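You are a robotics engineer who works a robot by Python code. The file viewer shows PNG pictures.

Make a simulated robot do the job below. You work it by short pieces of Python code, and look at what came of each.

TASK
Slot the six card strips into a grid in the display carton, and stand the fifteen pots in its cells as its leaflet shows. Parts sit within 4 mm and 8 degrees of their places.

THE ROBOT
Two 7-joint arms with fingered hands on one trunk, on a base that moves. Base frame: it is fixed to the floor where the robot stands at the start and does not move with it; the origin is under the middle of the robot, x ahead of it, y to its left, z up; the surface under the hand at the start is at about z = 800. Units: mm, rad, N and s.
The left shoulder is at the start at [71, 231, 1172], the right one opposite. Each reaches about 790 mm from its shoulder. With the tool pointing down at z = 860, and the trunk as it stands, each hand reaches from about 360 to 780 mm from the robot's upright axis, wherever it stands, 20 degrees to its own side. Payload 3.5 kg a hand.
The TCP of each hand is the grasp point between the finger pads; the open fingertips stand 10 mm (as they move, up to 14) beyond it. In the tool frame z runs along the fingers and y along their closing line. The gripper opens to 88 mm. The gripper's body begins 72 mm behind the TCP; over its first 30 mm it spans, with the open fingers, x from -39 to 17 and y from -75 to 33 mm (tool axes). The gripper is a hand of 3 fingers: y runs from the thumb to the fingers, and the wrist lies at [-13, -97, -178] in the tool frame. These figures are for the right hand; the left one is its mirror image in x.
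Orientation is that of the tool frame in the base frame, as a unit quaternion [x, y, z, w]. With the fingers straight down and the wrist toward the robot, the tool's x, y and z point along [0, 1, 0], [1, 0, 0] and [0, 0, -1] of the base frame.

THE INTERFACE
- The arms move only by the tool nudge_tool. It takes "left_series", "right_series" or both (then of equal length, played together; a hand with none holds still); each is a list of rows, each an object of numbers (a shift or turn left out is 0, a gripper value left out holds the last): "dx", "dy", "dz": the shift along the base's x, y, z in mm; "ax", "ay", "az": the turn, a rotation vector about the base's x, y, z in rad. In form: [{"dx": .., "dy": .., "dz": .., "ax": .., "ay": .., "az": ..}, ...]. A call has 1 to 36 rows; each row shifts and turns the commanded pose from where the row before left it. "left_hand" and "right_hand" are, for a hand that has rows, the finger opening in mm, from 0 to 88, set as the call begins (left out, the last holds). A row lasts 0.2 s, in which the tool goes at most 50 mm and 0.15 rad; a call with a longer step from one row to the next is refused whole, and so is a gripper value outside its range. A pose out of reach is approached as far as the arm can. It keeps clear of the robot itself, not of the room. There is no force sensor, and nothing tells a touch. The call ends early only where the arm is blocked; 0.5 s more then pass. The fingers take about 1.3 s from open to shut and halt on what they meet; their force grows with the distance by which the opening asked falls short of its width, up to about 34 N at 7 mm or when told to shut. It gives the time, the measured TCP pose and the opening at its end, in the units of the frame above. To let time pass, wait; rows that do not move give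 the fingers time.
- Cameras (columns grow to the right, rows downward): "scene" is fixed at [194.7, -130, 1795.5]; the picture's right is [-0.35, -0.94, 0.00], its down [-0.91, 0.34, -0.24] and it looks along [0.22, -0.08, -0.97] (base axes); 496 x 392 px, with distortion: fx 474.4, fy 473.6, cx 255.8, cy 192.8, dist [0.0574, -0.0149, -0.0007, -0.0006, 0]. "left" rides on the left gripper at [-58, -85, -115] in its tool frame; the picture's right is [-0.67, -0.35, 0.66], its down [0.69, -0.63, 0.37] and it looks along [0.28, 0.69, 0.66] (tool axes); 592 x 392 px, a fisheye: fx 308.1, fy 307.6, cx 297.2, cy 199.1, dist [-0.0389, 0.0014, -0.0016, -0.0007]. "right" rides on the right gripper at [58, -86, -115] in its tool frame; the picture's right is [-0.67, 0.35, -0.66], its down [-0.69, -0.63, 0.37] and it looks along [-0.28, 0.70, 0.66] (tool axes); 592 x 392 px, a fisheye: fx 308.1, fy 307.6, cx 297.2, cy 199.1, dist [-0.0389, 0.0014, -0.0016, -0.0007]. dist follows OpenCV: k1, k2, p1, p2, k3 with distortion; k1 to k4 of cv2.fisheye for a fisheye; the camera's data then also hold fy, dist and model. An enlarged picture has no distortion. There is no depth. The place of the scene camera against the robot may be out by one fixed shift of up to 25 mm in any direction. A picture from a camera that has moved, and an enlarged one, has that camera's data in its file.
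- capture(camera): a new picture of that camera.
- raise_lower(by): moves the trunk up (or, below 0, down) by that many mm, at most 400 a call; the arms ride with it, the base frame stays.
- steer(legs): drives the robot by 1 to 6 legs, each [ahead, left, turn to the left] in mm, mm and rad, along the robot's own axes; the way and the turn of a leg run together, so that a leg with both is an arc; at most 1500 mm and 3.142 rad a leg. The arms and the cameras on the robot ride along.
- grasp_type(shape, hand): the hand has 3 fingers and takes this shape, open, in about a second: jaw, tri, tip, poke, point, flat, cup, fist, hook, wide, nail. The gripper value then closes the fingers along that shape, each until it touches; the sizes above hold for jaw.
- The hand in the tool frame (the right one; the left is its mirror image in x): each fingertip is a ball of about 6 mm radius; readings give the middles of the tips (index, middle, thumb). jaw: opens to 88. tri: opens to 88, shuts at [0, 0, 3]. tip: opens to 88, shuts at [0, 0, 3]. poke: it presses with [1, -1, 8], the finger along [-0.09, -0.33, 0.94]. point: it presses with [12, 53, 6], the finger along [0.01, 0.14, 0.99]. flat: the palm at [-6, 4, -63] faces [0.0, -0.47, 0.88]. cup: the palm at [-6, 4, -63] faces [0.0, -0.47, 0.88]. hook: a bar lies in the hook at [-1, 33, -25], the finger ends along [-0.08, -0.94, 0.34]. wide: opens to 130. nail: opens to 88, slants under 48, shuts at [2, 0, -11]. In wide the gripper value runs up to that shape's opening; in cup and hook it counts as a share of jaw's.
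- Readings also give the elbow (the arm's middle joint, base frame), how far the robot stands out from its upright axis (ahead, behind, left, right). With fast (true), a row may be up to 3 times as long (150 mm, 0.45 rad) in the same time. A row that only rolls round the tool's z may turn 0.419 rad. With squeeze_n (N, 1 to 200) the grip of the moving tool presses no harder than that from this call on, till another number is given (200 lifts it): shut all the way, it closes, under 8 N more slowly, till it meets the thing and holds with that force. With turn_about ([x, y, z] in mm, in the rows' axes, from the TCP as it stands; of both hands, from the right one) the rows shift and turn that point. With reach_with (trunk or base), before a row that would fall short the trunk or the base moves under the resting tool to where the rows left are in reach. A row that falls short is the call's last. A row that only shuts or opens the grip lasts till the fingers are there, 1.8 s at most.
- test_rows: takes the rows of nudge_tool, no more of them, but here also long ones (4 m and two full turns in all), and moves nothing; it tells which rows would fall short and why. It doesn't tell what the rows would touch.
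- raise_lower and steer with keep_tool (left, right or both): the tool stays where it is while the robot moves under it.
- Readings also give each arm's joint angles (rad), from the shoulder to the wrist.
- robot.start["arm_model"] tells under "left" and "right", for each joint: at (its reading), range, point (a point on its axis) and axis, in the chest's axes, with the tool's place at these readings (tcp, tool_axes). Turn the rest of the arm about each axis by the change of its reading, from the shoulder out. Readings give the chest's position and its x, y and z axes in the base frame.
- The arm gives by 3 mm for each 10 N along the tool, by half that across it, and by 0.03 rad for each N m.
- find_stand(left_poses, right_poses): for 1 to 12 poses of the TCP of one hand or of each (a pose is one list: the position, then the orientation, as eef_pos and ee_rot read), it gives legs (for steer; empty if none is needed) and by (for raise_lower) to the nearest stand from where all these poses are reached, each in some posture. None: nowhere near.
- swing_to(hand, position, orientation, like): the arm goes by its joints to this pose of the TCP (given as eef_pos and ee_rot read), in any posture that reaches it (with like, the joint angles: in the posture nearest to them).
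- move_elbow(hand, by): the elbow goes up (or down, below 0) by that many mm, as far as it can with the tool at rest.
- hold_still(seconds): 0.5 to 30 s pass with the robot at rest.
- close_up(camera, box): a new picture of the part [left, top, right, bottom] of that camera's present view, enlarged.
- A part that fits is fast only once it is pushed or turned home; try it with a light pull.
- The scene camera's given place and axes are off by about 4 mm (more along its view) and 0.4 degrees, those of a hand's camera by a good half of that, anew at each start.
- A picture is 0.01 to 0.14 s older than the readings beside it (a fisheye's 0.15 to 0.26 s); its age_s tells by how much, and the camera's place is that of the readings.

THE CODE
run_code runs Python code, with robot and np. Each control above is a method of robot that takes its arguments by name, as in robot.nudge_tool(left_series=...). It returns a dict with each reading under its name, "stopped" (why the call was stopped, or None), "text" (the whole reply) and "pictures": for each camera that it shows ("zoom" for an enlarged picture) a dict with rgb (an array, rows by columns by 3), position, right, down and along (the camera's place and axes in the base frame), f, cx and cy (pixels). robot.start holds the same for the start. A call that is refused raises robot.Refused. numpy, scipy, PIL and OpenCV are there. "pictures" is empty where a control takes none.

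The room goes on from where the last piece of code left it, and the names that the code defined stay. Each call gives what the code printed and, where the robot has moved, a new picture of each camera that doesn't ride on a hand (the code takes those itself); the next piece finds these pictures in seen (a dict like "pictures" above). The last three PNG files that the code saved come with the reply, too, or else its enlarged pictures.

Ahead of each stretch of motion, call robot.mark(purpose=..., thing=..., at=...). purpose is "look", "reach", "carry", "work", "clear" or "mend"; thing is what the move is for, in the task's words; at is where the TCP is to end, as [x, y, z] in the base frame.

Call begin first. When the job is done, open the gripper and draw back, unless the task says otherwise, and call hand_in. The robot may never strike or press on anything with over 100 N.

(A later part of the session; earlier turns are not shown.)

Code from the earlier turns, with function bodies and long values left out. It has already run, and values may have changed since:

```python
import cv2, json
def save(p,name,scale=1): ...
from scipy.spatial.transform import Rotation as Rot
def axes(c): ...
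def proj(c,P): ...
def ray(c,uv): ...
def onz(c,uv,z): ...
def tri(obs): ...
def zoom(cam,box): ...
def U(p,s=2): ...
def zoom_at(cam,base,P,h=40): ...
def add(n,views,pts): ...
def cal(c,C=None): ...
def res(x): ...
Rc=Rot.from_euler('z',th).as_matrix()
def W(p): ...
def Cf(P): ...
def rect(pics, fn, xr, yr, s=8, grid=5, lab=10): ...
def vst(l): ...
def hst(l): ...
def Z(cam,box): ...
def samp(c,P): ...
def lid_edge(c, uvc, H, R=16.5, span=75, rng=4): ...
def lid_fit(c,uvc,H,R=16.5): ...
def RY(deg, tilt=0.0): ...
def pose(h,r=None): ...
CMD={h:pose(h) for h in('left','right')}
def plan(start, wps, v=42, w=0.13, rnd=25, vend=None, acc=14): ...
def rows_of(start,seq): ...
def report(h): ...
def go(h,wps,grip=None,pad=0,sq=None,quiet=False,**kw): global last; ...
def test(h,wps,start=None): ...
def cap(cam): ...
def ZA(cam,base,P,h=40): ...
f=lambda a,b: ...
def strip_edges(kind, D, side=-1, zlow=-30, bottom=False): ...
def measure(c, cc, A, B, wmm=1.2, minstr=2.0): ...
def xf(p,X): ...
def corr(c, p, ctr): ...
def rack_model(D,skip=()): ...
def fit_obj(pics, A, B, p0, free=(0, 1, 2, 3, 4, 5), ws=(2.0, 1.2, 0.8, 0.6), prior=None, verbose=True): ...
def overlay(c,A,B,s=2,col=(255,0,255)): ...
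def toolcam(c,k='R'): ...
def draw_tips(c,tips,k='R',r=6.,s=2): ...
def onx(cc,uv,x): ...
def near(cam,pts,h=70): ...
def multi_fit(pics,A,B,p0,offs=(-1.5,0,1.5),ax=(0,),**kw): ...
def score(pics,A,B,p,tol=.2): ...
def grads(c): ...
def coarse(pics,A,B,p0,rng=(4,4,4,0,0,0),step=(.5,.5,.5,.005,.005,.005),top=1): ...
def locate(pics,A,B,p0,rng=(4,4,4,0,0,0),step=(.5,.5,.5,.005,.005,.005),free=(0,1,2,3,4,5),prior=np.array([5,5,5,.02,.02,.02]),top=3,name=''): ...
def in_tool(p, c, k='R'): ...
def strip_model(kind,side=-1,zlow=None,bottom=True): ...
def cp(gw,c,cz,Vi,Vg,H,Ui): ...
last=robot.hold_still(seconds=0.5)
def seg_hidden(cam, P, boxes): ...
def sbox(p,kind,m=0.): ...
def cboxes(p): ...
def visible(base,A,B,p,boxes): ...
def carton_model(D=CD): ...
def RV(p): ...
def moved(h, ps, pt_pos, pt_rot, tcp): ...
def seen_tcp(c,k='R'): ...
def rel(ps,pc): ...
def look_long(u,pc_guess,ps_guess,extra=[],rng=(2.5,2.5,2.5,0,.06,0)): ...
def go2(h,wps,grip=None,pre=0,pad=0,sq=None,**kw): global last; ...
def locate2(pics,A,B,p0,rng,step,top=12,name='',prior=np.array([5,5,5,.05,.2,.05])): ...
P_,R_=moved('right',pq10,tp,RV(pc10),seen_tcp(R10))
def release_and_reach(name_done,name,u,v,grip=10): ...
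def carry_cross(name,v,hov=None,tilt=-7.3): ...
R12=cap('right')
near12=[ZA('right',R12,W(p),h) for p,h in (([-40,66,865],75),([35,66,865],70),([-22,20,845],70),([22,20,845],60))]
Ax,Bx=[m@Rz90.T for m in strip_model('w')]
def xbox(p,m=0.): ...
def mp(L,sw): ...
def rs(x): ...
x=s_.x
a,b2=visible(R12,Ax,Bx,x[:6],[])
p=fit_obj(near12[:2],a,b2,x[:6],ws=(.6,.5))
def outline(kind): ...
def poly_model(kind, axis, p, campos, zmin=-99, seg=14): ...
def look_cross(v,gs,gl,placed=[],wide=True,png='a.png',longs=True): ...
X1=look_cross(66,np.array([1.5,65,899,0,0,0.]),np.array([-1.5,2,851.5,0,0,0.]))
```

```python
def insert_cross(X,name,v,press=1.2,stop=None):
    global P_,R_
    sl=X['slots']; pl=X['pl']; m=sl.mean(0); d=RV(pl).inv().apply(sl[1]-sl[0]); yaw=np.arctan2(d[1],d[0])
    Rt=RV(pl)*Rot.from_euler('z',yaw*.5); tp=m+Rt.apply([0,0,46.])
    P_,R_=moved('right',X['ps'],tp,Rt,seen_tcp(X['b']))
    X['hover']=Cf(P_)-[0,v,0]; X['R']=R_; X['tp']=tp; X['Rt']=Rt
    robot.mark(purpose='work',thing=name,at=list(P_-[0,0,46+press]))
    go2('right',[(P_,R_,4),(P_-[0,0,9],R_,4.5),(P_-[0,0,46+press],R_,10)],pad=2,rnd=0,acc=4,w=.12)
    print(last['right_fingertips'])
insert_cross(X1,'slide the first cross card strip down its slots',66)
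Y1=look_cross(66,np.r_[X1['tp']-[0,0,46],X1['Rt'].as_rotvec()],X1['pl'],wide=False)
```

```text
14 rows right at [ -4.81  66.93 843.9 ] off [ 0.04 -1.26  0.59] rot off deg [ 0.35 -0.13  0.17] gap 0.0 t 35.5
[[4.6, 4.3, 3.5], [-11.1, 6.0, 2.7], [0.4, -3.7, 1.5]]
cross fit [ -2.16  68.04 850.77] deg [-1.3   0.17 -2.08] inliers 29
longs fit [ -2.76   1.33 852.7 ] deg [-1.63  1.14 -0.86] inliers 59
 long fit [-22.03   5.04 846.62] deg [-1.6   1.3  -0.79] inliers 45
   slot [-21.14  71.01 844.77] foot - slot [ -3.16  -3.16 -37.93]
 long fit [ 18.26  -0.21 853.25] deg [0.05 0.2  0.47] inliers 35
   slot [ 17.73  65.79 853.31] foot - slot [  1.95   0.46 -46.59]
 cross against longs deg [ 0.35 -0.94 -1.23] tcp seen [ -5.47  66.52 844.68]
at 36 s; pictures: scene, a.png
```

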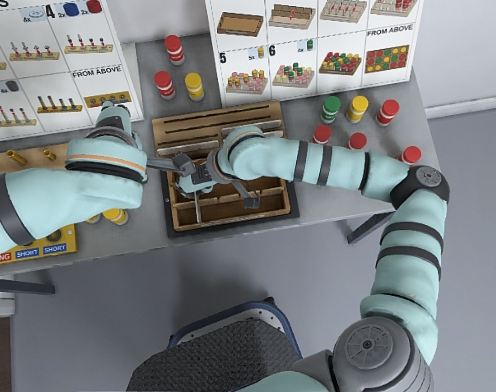

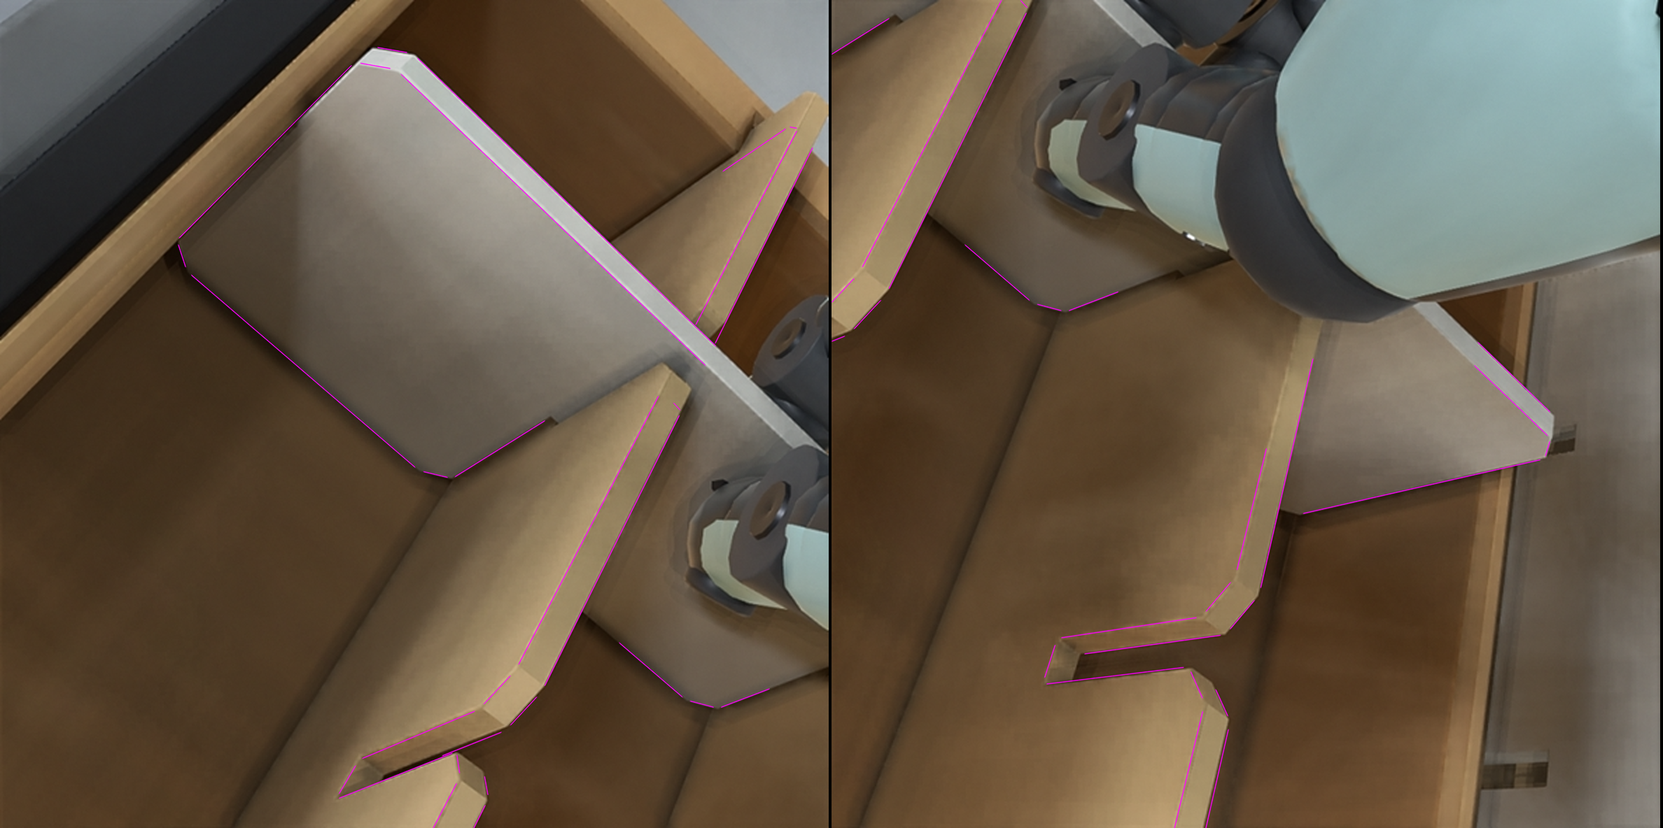

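```python
release_and_reach('first cross card strip','second cross card strip',121.5,-68.2)
S=cap('scene'); z=ZA('scene',S,W([0,60,845]),41); save(z,'b.png',2)
```

```text
1 rows right at [ -3.71  68.06 843.1 ] off [ 1.14 -0.12 -0.21] rot off deg [ 0.34 -0.01  0.06] gap 11.9 t 36.8
21 rows right at [122.55 -68.4  842.  ] off [ 1.05 -0.2   1.5 ] rot off deg [0.07 0.09 0.44] gap 10.4 t 41.1
elbow [260.1, -449.3, 1043.5]
 fit [121.23 -68.48 846.53] deg [-0.03 -1.93 -0.24] inliers 11
in tool [-0.12 -1.27 -5.19] [-1.85 -0.25  0.75]
at 41 s; pictures: scene, a.png, b.png
```

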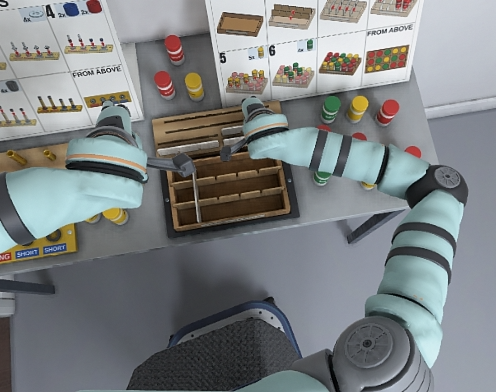

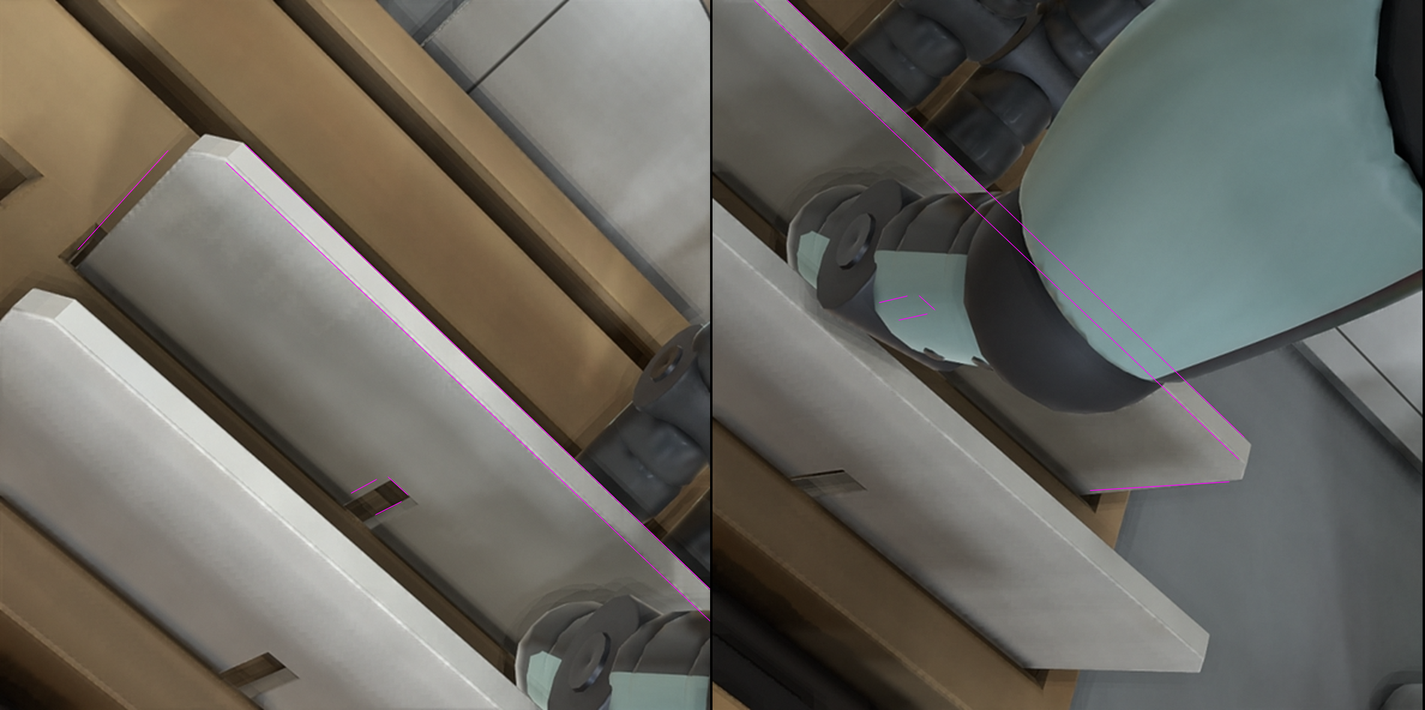

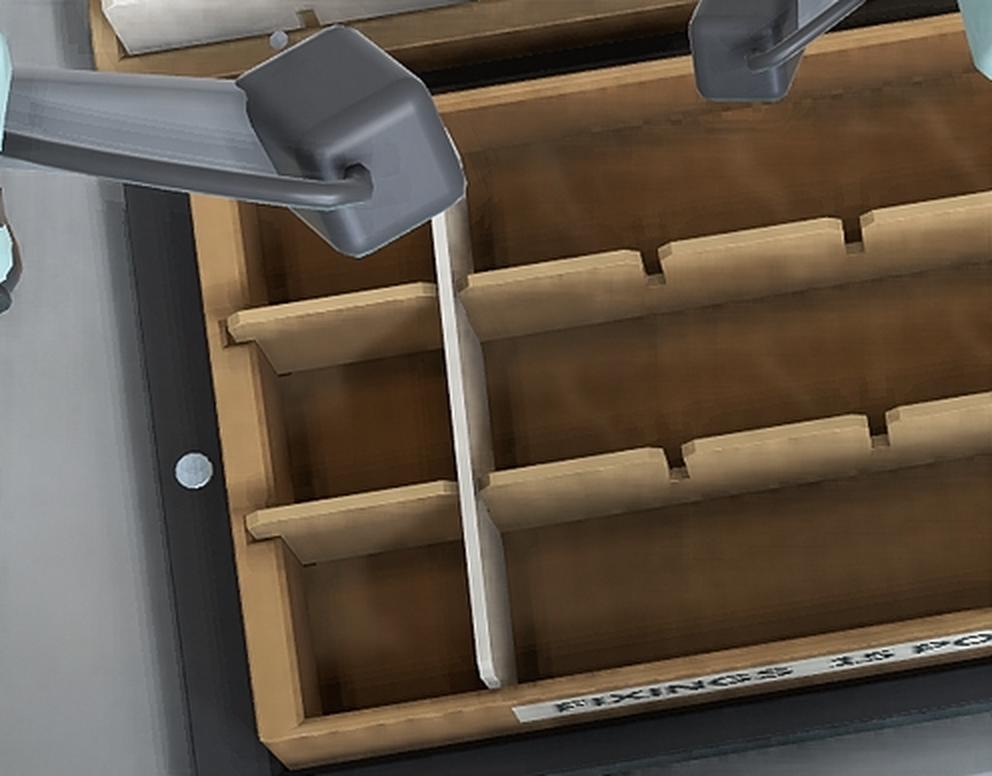

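```python
print(X1['hover'],np.degrees((X1['R']*RY(90,-5.5).inv()).as_rotvec())@Rc)
def carry_cross(name,v,hov,Rh):
    go2('right',[],grip=0,pad=1)
    c0=Cf(CMD['right'][0]); c=np.array(hov)+[0,v,0]
    robot.mark(purpose='carry',thing=name,at=list(W(c-[0,0,48])))
    go2('right',[(W([c0[0],c0[1],860]),RY(0),14),(W([c0[0],c0[1],908]),RY(0),30),(W([c[0],c[1],910]),Rh,42),(W(c),Rh,15)],rnd=15,pad=3,w=.14)
    print('elbow',last['right_elbow'],last['right_fingertips'])
carry_cross('second cross card strip into the second slots',22,X1['hover']+[0,-.5,2.5],RY(89.2,-5.5))
placed=[np.array([-2,68.5,851,0,0,0.])]
X2=look_cross(22,np.array([-1.5,24,898.5,np.radians(-.5),0,0.]),X1['pl'],placed)
```

```text
[ -4.85   2.18 890.51] [-0.65  0.03 -1.9 ]
1 rows right at [122.63 -68.29 842.1 ] off [ 1.13 -0.09  1.6 ] rot off deg [0.07 0.09 0.44] gap 0.2 t 42.0
20 rows right at [ -5.03  24.58 894.4 ] off [-0.18  0.9   1.39] rot off deg [0.11 0.47 0.01] gap 0.2 t 46.2
elbow [248.2, -462.4, 1060.4] [[5.0, 1.9, 3.0], [-9.5, 4.0, 2.7], [-0.5, -5.1, 2.1]]
cross fit [ -5.98  23.41 898.63] deg [ 1.19 -0.69 -0.67] inliers 49
longs fit [ -2.97   1.41 852.11] deg [-1.28  1.25 -0.72] inliers 93
 long fit [-24.56   2.9  850.64] deg [-0.02 -0.08  0.06] inliers 63
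   slot [-24.58  24.9  850.63] foot - slot [-2.86 -0.32  3.76]
 long fit [ 19.29   1.25 851.13] deg [-0.54  0.59 -0.48] inliers 64
   slot [ 19.48  23.25 850.92] foot - slot [-2.92  0.8   3.99]
 cross against longs deg [ 2.48 -1.92  0.05] tcp seen [ -7.62  23.15 893.59]
at 46 s; pictures: scene, a.png
```

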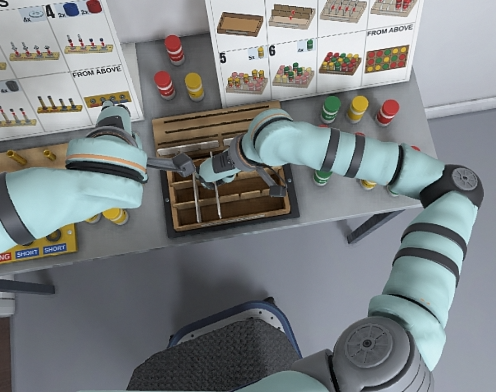

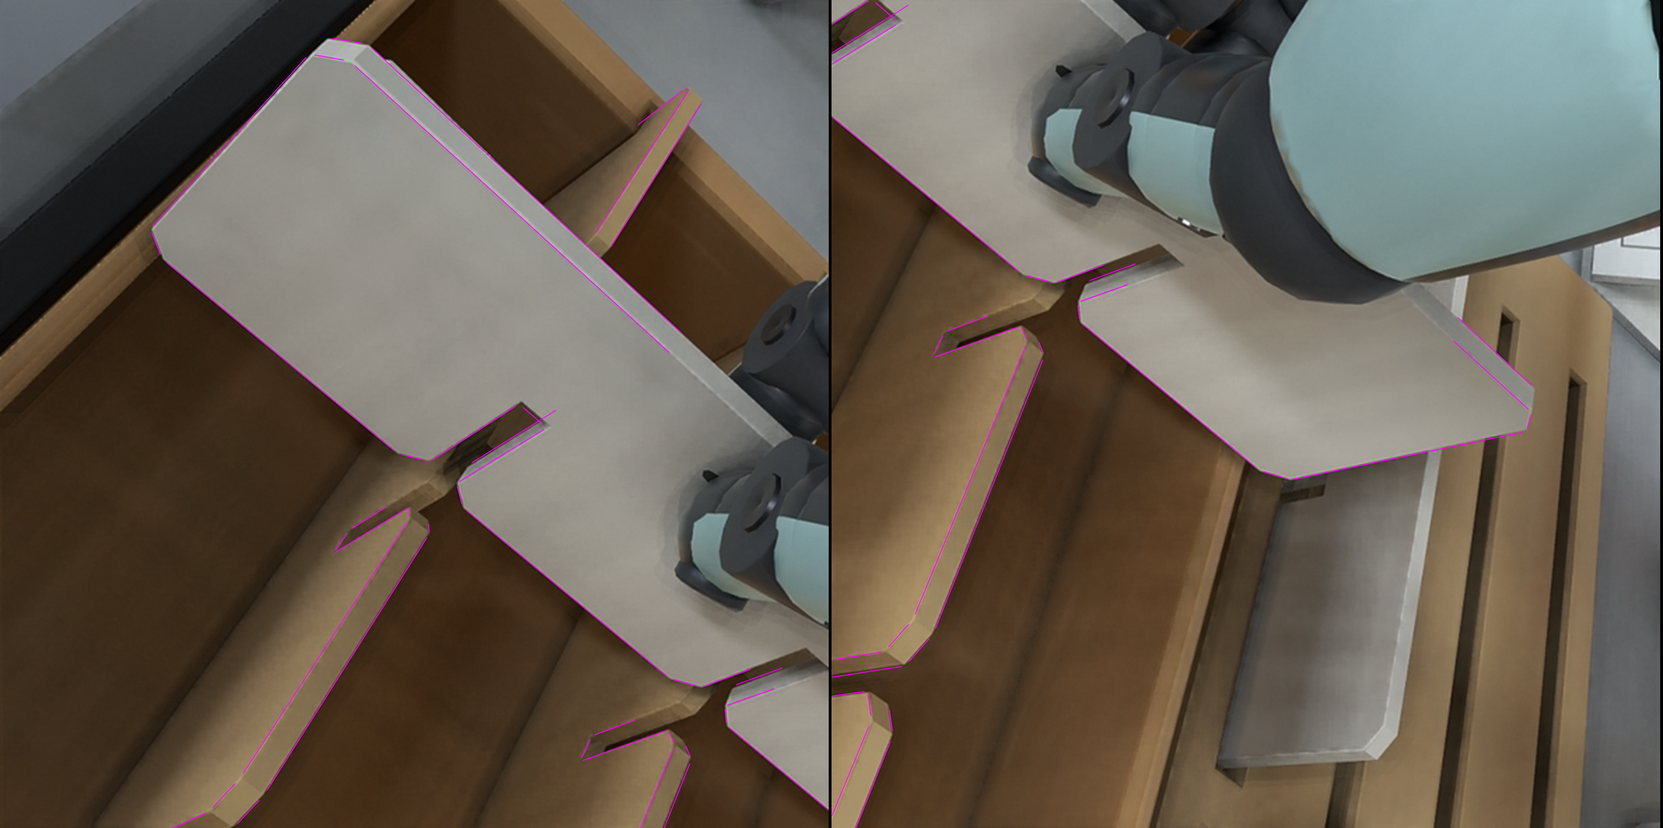

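```python
def fix_pl(X):
    X['pl']=np.mean(X['longs'],0); return X
def insert_cross(X,name,v,press=1.5,kyaw=.3):
    global P_,R_
    sl=X['slots']; pl=X['pl']; m=sl.mean(0); d=RV(pl).inv().apply(sl[1]-sl[0]); yaw=np.arctan2(d[1],d[0])
    Rt=RV(pl)*Rot.from_euler('z',yaw*kyaw); tp=m+Rt.apply([0,0,46.])
    P_,R_=moved('right',X['ps'],tp,Rt,seen_tcp(X['b']))
    X['hover']=Cf(P_)-[0,v,0]; X['R']=R_; X['tp']=tp; X['Rt']=Rt
    robot.mark(purpose='work',thing=name,at=list(P_-[0,0,46+press]))
    go2('right',[(P_,R_,4),(P_-[0,0,9],R_,4.5),(P_-[0,0,46+press],R_,10)],pad=2,rnd=0,acc=4,w=.3)
    print(last['right_fingertips'])
def check_cross(v):
    b=cap('right'); zz=[ZA('right',b,W(p),h) for p,h in (([-30,v,830],75),([35,v,830],70))]
    save(hst([z['rgb'] for z in zz]),'a.png',1.3)
insert_cross(fix_pl(X2),'slide the second cross card strip down its slots',22)
check_cross(22)
```

```text
11 rows right at [ -0.07  24.24 845.5 ] off [ 1.23 -0.22  1.82] rot off deg [0.37 0.1  0.28] gap 0.2 t 48.5
[[5.0, 1.9, 3.0], [-9.5, 4.0, 2.7], [-0.5, -5.1, 2.1]]
at 49 s; pictures: scene, a.png
```

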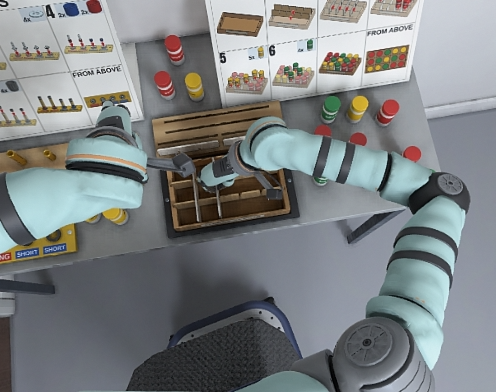

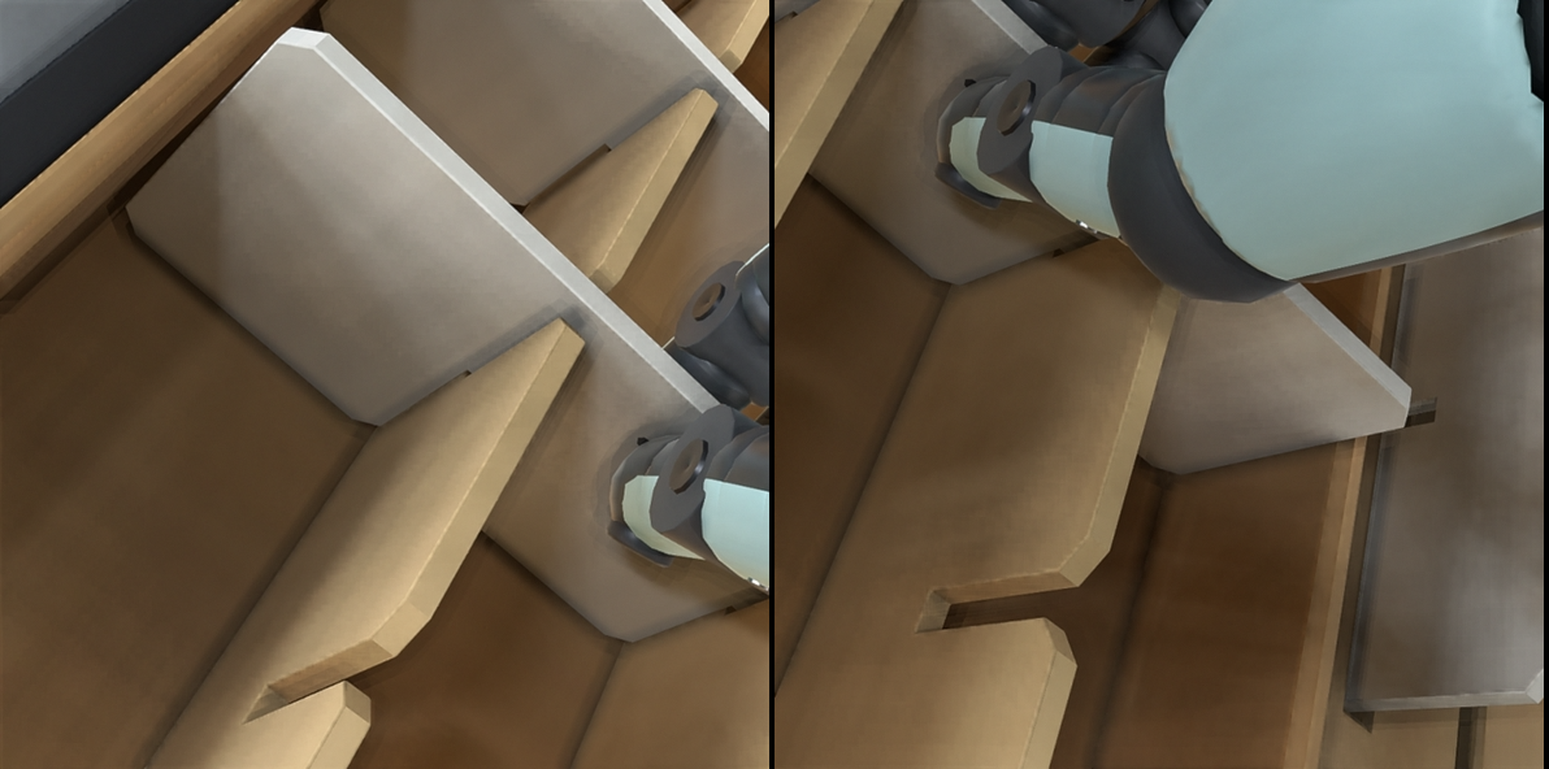

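```python
release_and_reach('second cross card strip','third cross card strip',97.2,69.6)
```

```text
1 rows right at [ -1.03  24.97 845.1 ] off [0.27 0.51 1.42] rot off deg [0.36 0.21 0.17] gap 10.2 t 49.7
21 rows right at [ 97.33  68.91 840.9 ] off [ 0.13 -0.69  0.4 ] rot off deg [ 0.25 -0.06  0.19] gap 10.1 t 54.0
elbow [319.1, -351.3, 1018.9]
 fit [ 95.82  68.49 845.72] deg [ 0.01 -1.54 -0.24] inliers 8
in tool [-1.02 -0.16 -4.86] [-1.39 -0.47  0.6 ]
at 54 s; pictures: scene, a.png
```

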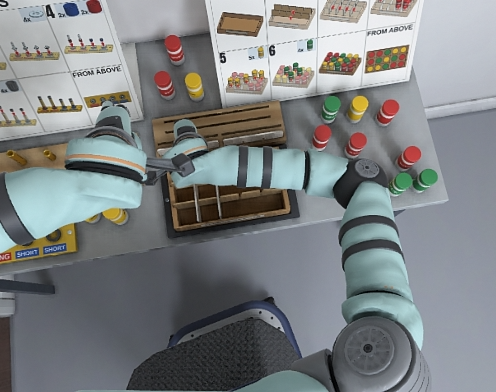

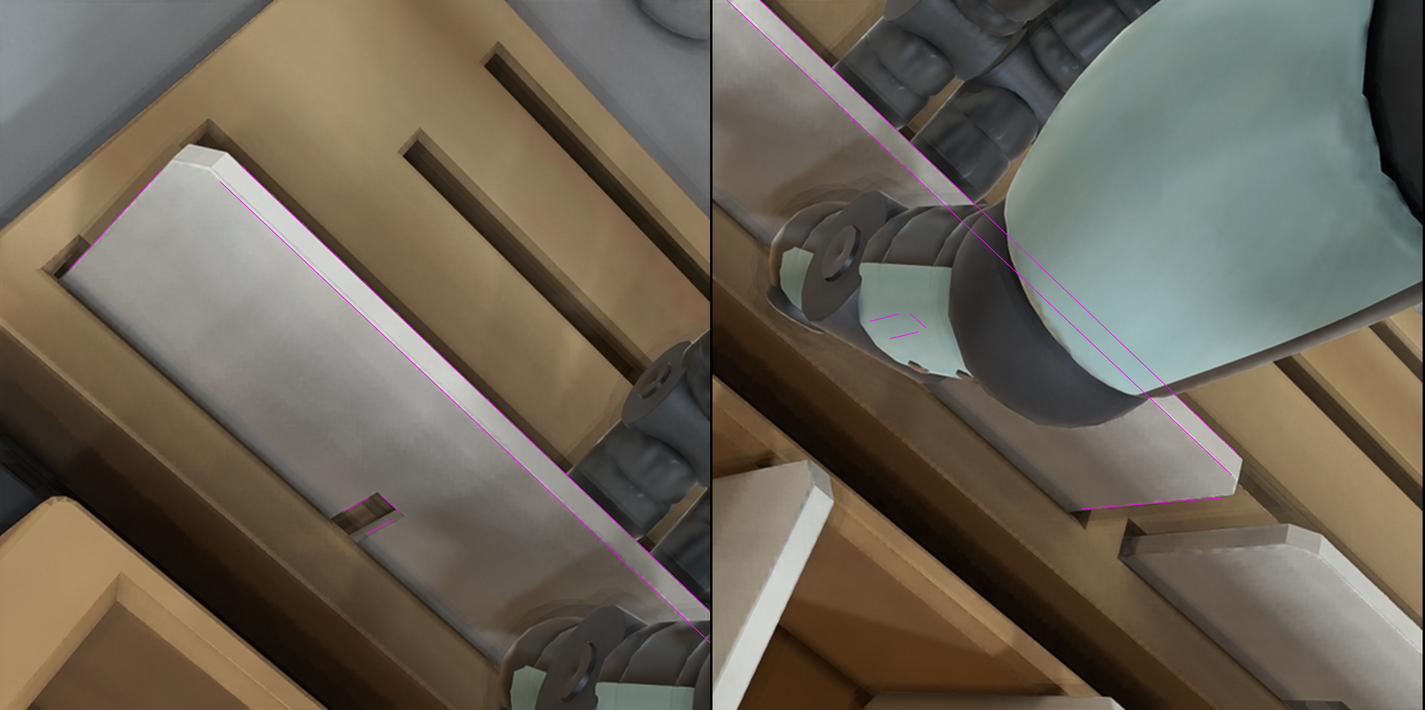

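```python
carry_cross('third cross card strip into the third slots',-22,(X1['hover']+X2['hover'])/2+[.8,0,2.2],RY(89.2,-4.8))
placed.append(np.array([-2,24,851,0,0,0.]))
X3=look_cross(-22,np.array([-2.5,-20,898.5,0,0,0.]),X2['pl'],placed)
```

```text
1 rows right at [ 97.68  68.67 840.9 ] off [ 0.48 -0.93  0.4 ] rot off deg [ 0.25 -0.06  0.11] gap 0.0 t 55.3
19 rows right at [ -2.7  -18.78 893.5 ] off [-0.43  0.9   0.45] rot off deg [0.03 0.15 0.24] gap 0.0 t 59.1
elbow [223.2, -484.5, 1065.9] [[4.8, 5.7, 1.9], [-7.9, 5.5, 3.3], [0.2, -3.6, 1.6]]
cross fit [ -1.78 -16.64 899.11] deg [-0.65  0.78 -0.37] inliers 50
longs fit [ -0.71   1.84 851.67] deg [-0.59  0.86 -0.3 ] inliers 95
 long fit [-22.52   3.23 851.25] deg [-0.33 -0.16 -0.19] inliers 58
   slot [-22.59 -18.77 851.37] foot - slot [-1.78  1.77  4.04]
 long fit [ 21.66   1.95 850.94] deg [-0.44  0.19 -0.47] inliers 59
   slot [ 21.48 -20.05 851.11] foot - slot [-1.85  2.76  3.71]
 cross against longs deg [-0.06 -0.08 -0.08] tcp seen [ -2.51 -18.55 893.87]
at 59 s; pictures: scene, a.png
```

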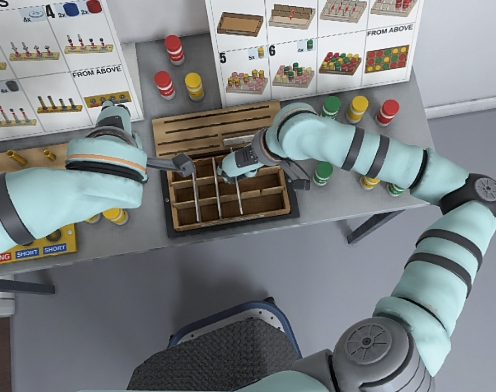

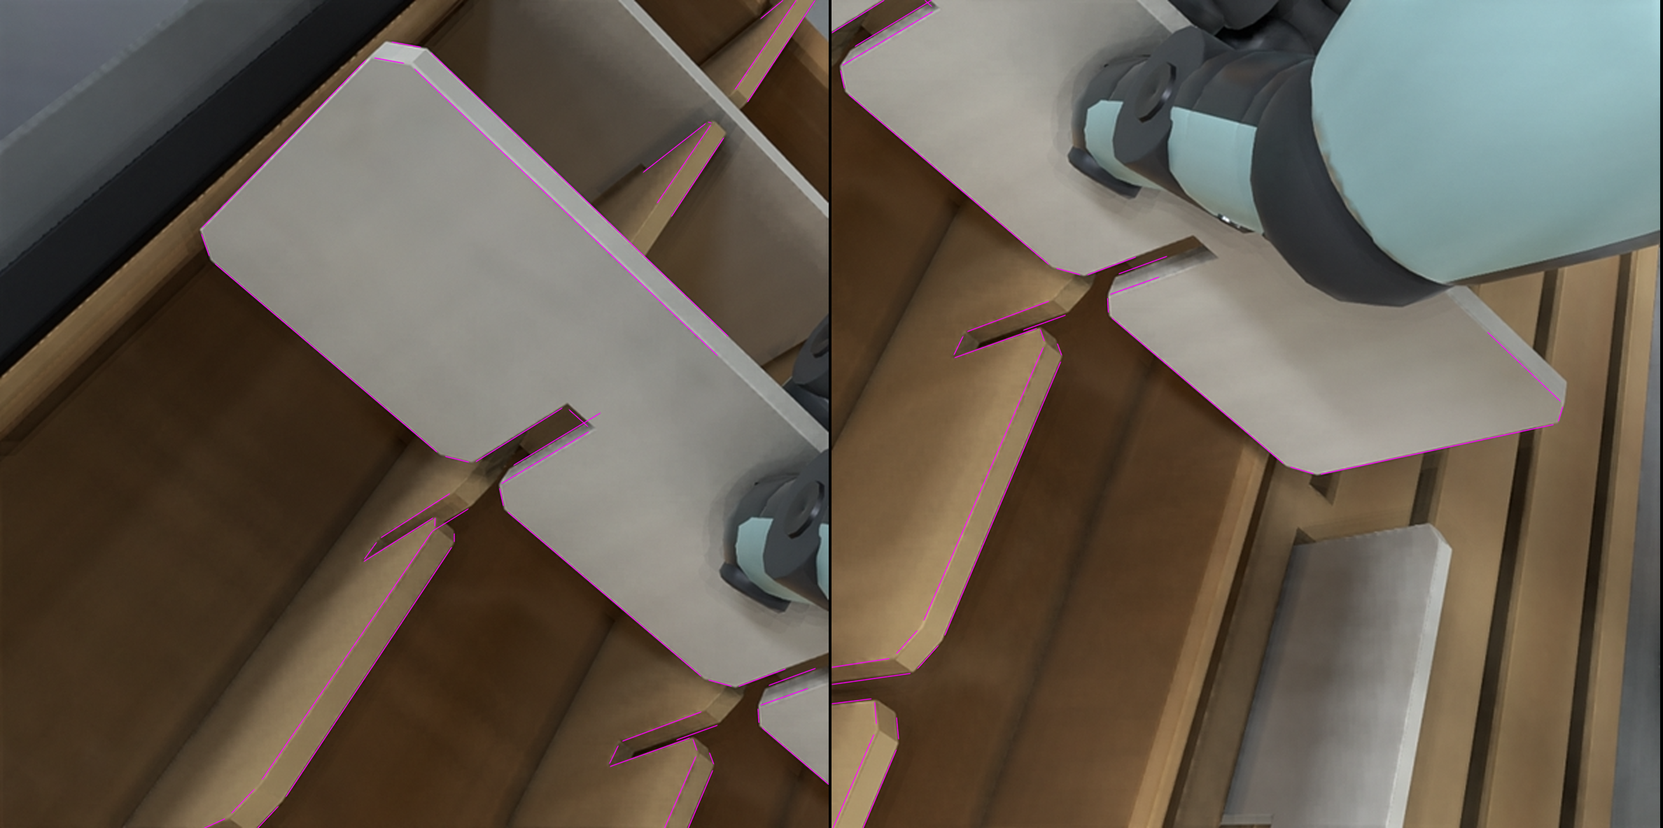

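```python
insert_cross(fix_pl(X3),'slide the third cross card strip down its slots',-22,kyaw=.5)
check_cross(-22)
```

```text
10 rows right at [ -0.52 -21.61 845.8 ] off [0.48 0.49 2.14] rot off deg [0.19 0.06 0.24] gap 0.0 t 61.2
[[5.0, 3.6, 2.7], [-10.6, 4.8, 3.0], [0.2, -3.6, 1.6]]
at 61 s; pictures: scene, a.png
```

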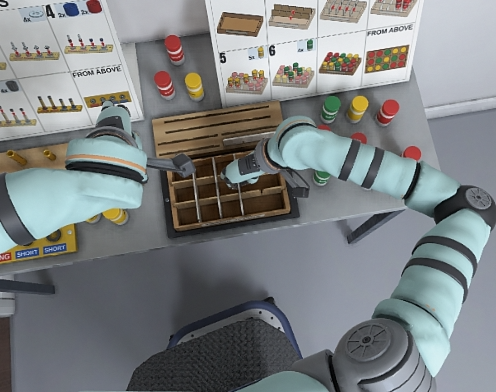

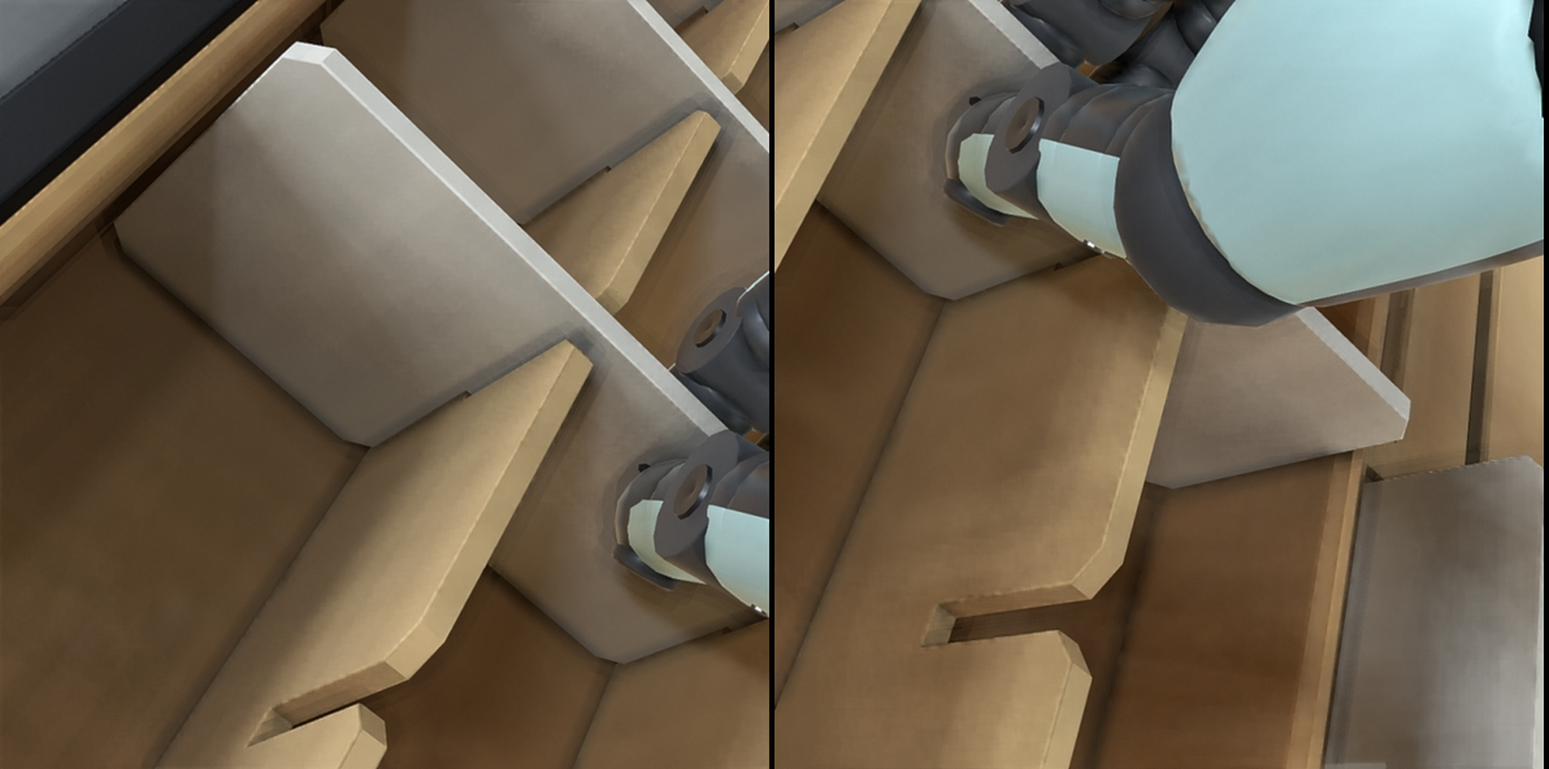

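```python
release_and_reach('third cross card strip','fourth cross card strip',97.0,-68.0)
```

```text
1 rows right at [ -0.26 -22.38 844.9 ] off [ 0.74 -0.27  1.24] rot off deg [0.19 0.06 0.24] gap 11.0 t 62.4
21 rows right at [ 97.45 -68.76 841.3 ] off [ 0.45 -0.76  0.8 ] rot off deg [0.16 0.02 0.27] gap 10.9 t 66.7
elbow [242.3, -449.8, 1025.4]
 fit [ 97.07 -69.67 846.6 ] deg [ 0.02 -1.62 -0.17] inliers 10
in tool [-1.65 -0.04 -4.86] [-1.57 -0.15  0.7 ]
at 67 s; pictures: scene, a.png
```

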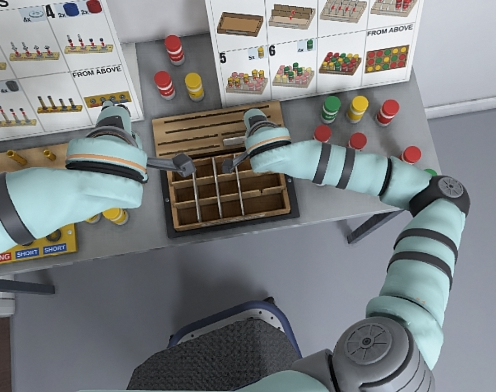

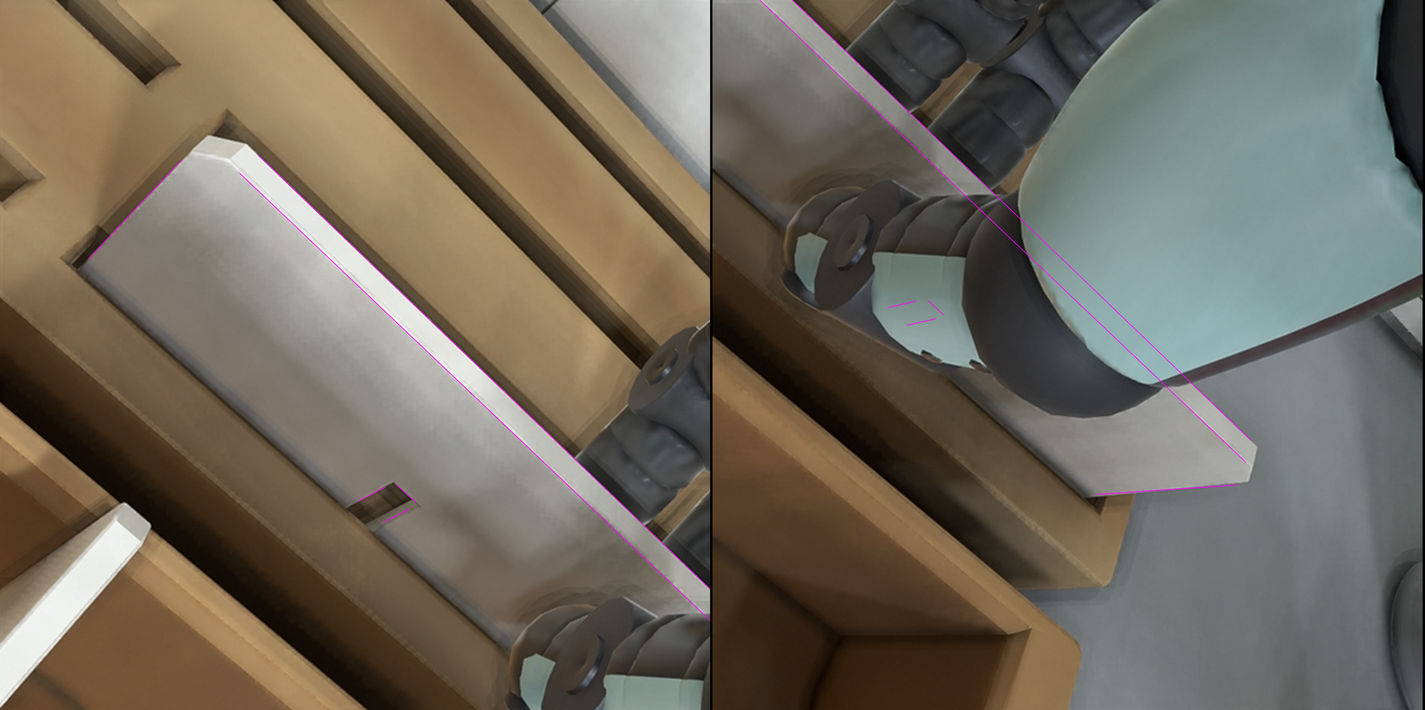

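```python
carry_cross('fourth cross card strip into the rightmost slots',-66,(X3['hover']+X2['hover'])/2+[-.5,0,2.2],RY(89.2,-4.8))
placed.append(np.array([-1,-20,851,0,0,0.]))
X4=look_cross(-66,np.array([-1,-64,898.5,0,0,0.]),X3['pl'],placed)
```

```text
1 rows right at [ 97.98 -68.86 841.4 ] off [ 0.98 -0.86  0.9 ] rot off deg [ 0.09 -0.07  0.27] gap 0.0 t 68.0
19 rows right at [ -1.07 -64.84 893.7 ] off [ 0.58 -0.01  0.33] rot off deg [0.15 0.05 0.  ] gap 0.0 t 72.0
elbow [189.8, -502.6, 1065.5] [[5.9, 3.5, 2.7], [-7.5, 5.1, 2.9], [0.1, -3.8, 1.2]]
cross fit [ -2.35 -62.21 899.98] deg [-4.51  0.35  0.55] inliers 49
longs fit [ -0.91   1.13 850.32] deg [-0.37 -0.04 -0.13] inliers 68
 long fit [-22.89   1.7  850.22] deg [-0.28 -0.23 -0.06] inliers 35
   slot [-22.96 -64.29 850.54] foot - slot [-1.65 -1.58  5.72]
 long fit [ 21.2    0.96 850.47] deg [-0.34 -0.28 -0.26] inliers 41
   slot [ 20.9  -65.03 850.85] foot - slot [-1.51 -0.43  5.13]
 cross against longs deg [-4.13  0.38  0.69] tcp seen [ -3.4  -64.25 894.15]
at 72 s; pictures: scene, a.png
```

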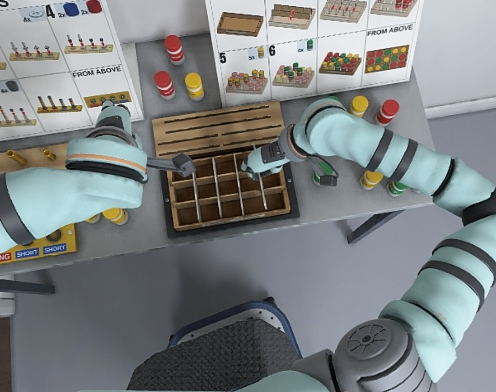

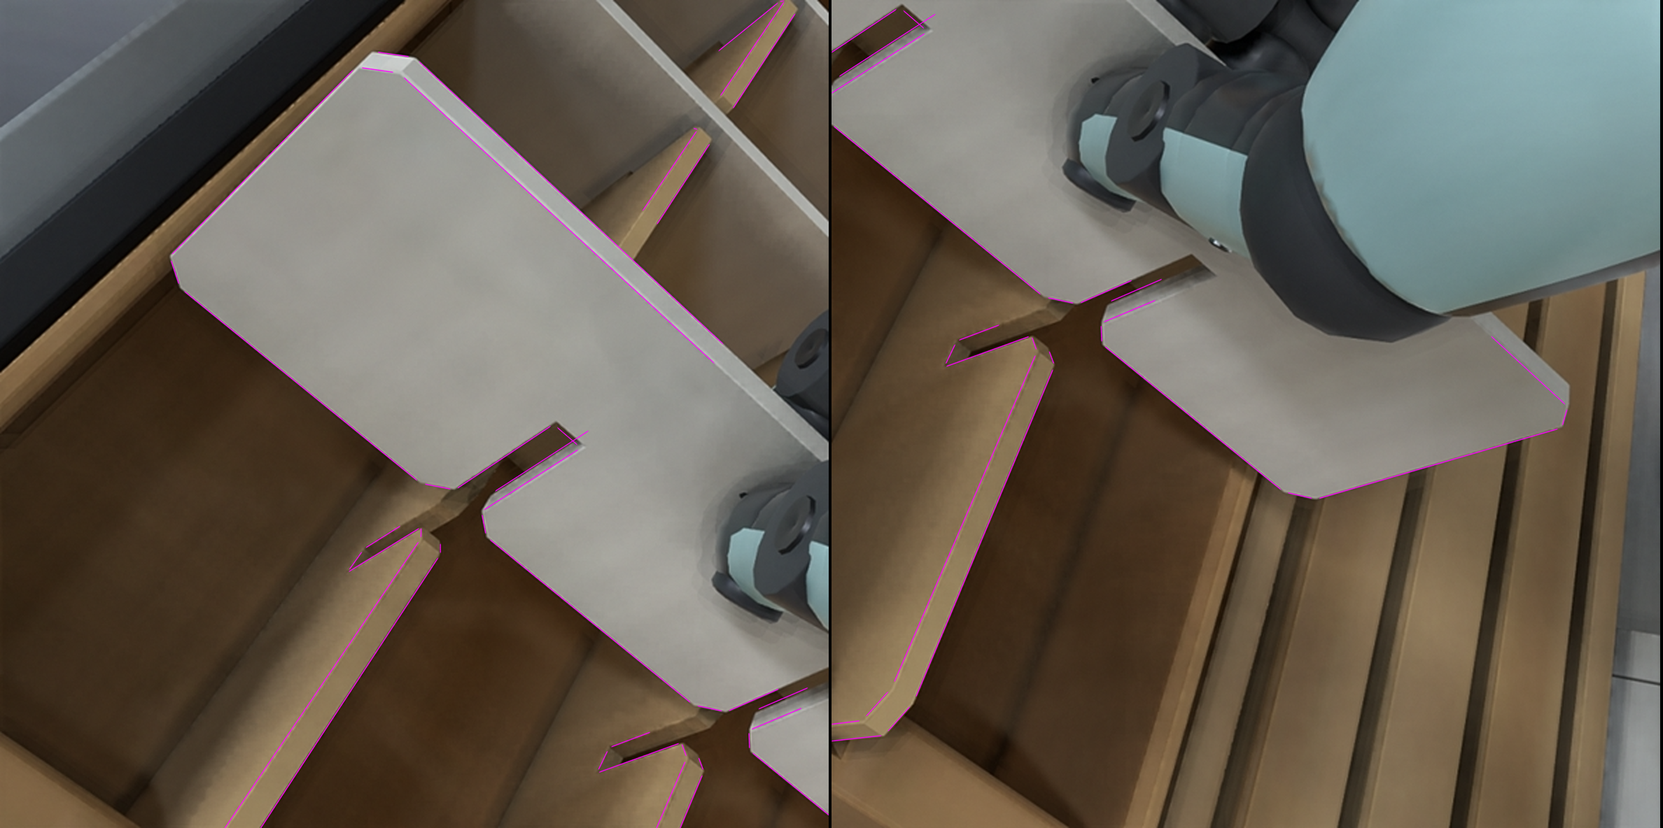

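```python
insert_cross(fix_pl(X4),'slide the fourth cross card strip down its slots',-66,kyaw=.5)
check_cross(-66)
```

```text
12 rows right at [ -0.29 -66.21 843.9 ] off [0.21 0.37 1.46] rot off deg [-0.06  0.06 -0.11] gap 0.0 t 74.5
[[5.9, 3.5, 2.7], [-8.9, 4.4, 3.3], [1.4, -4.9, 0.7]]
at 75 s; pictures: scene, a.png
```

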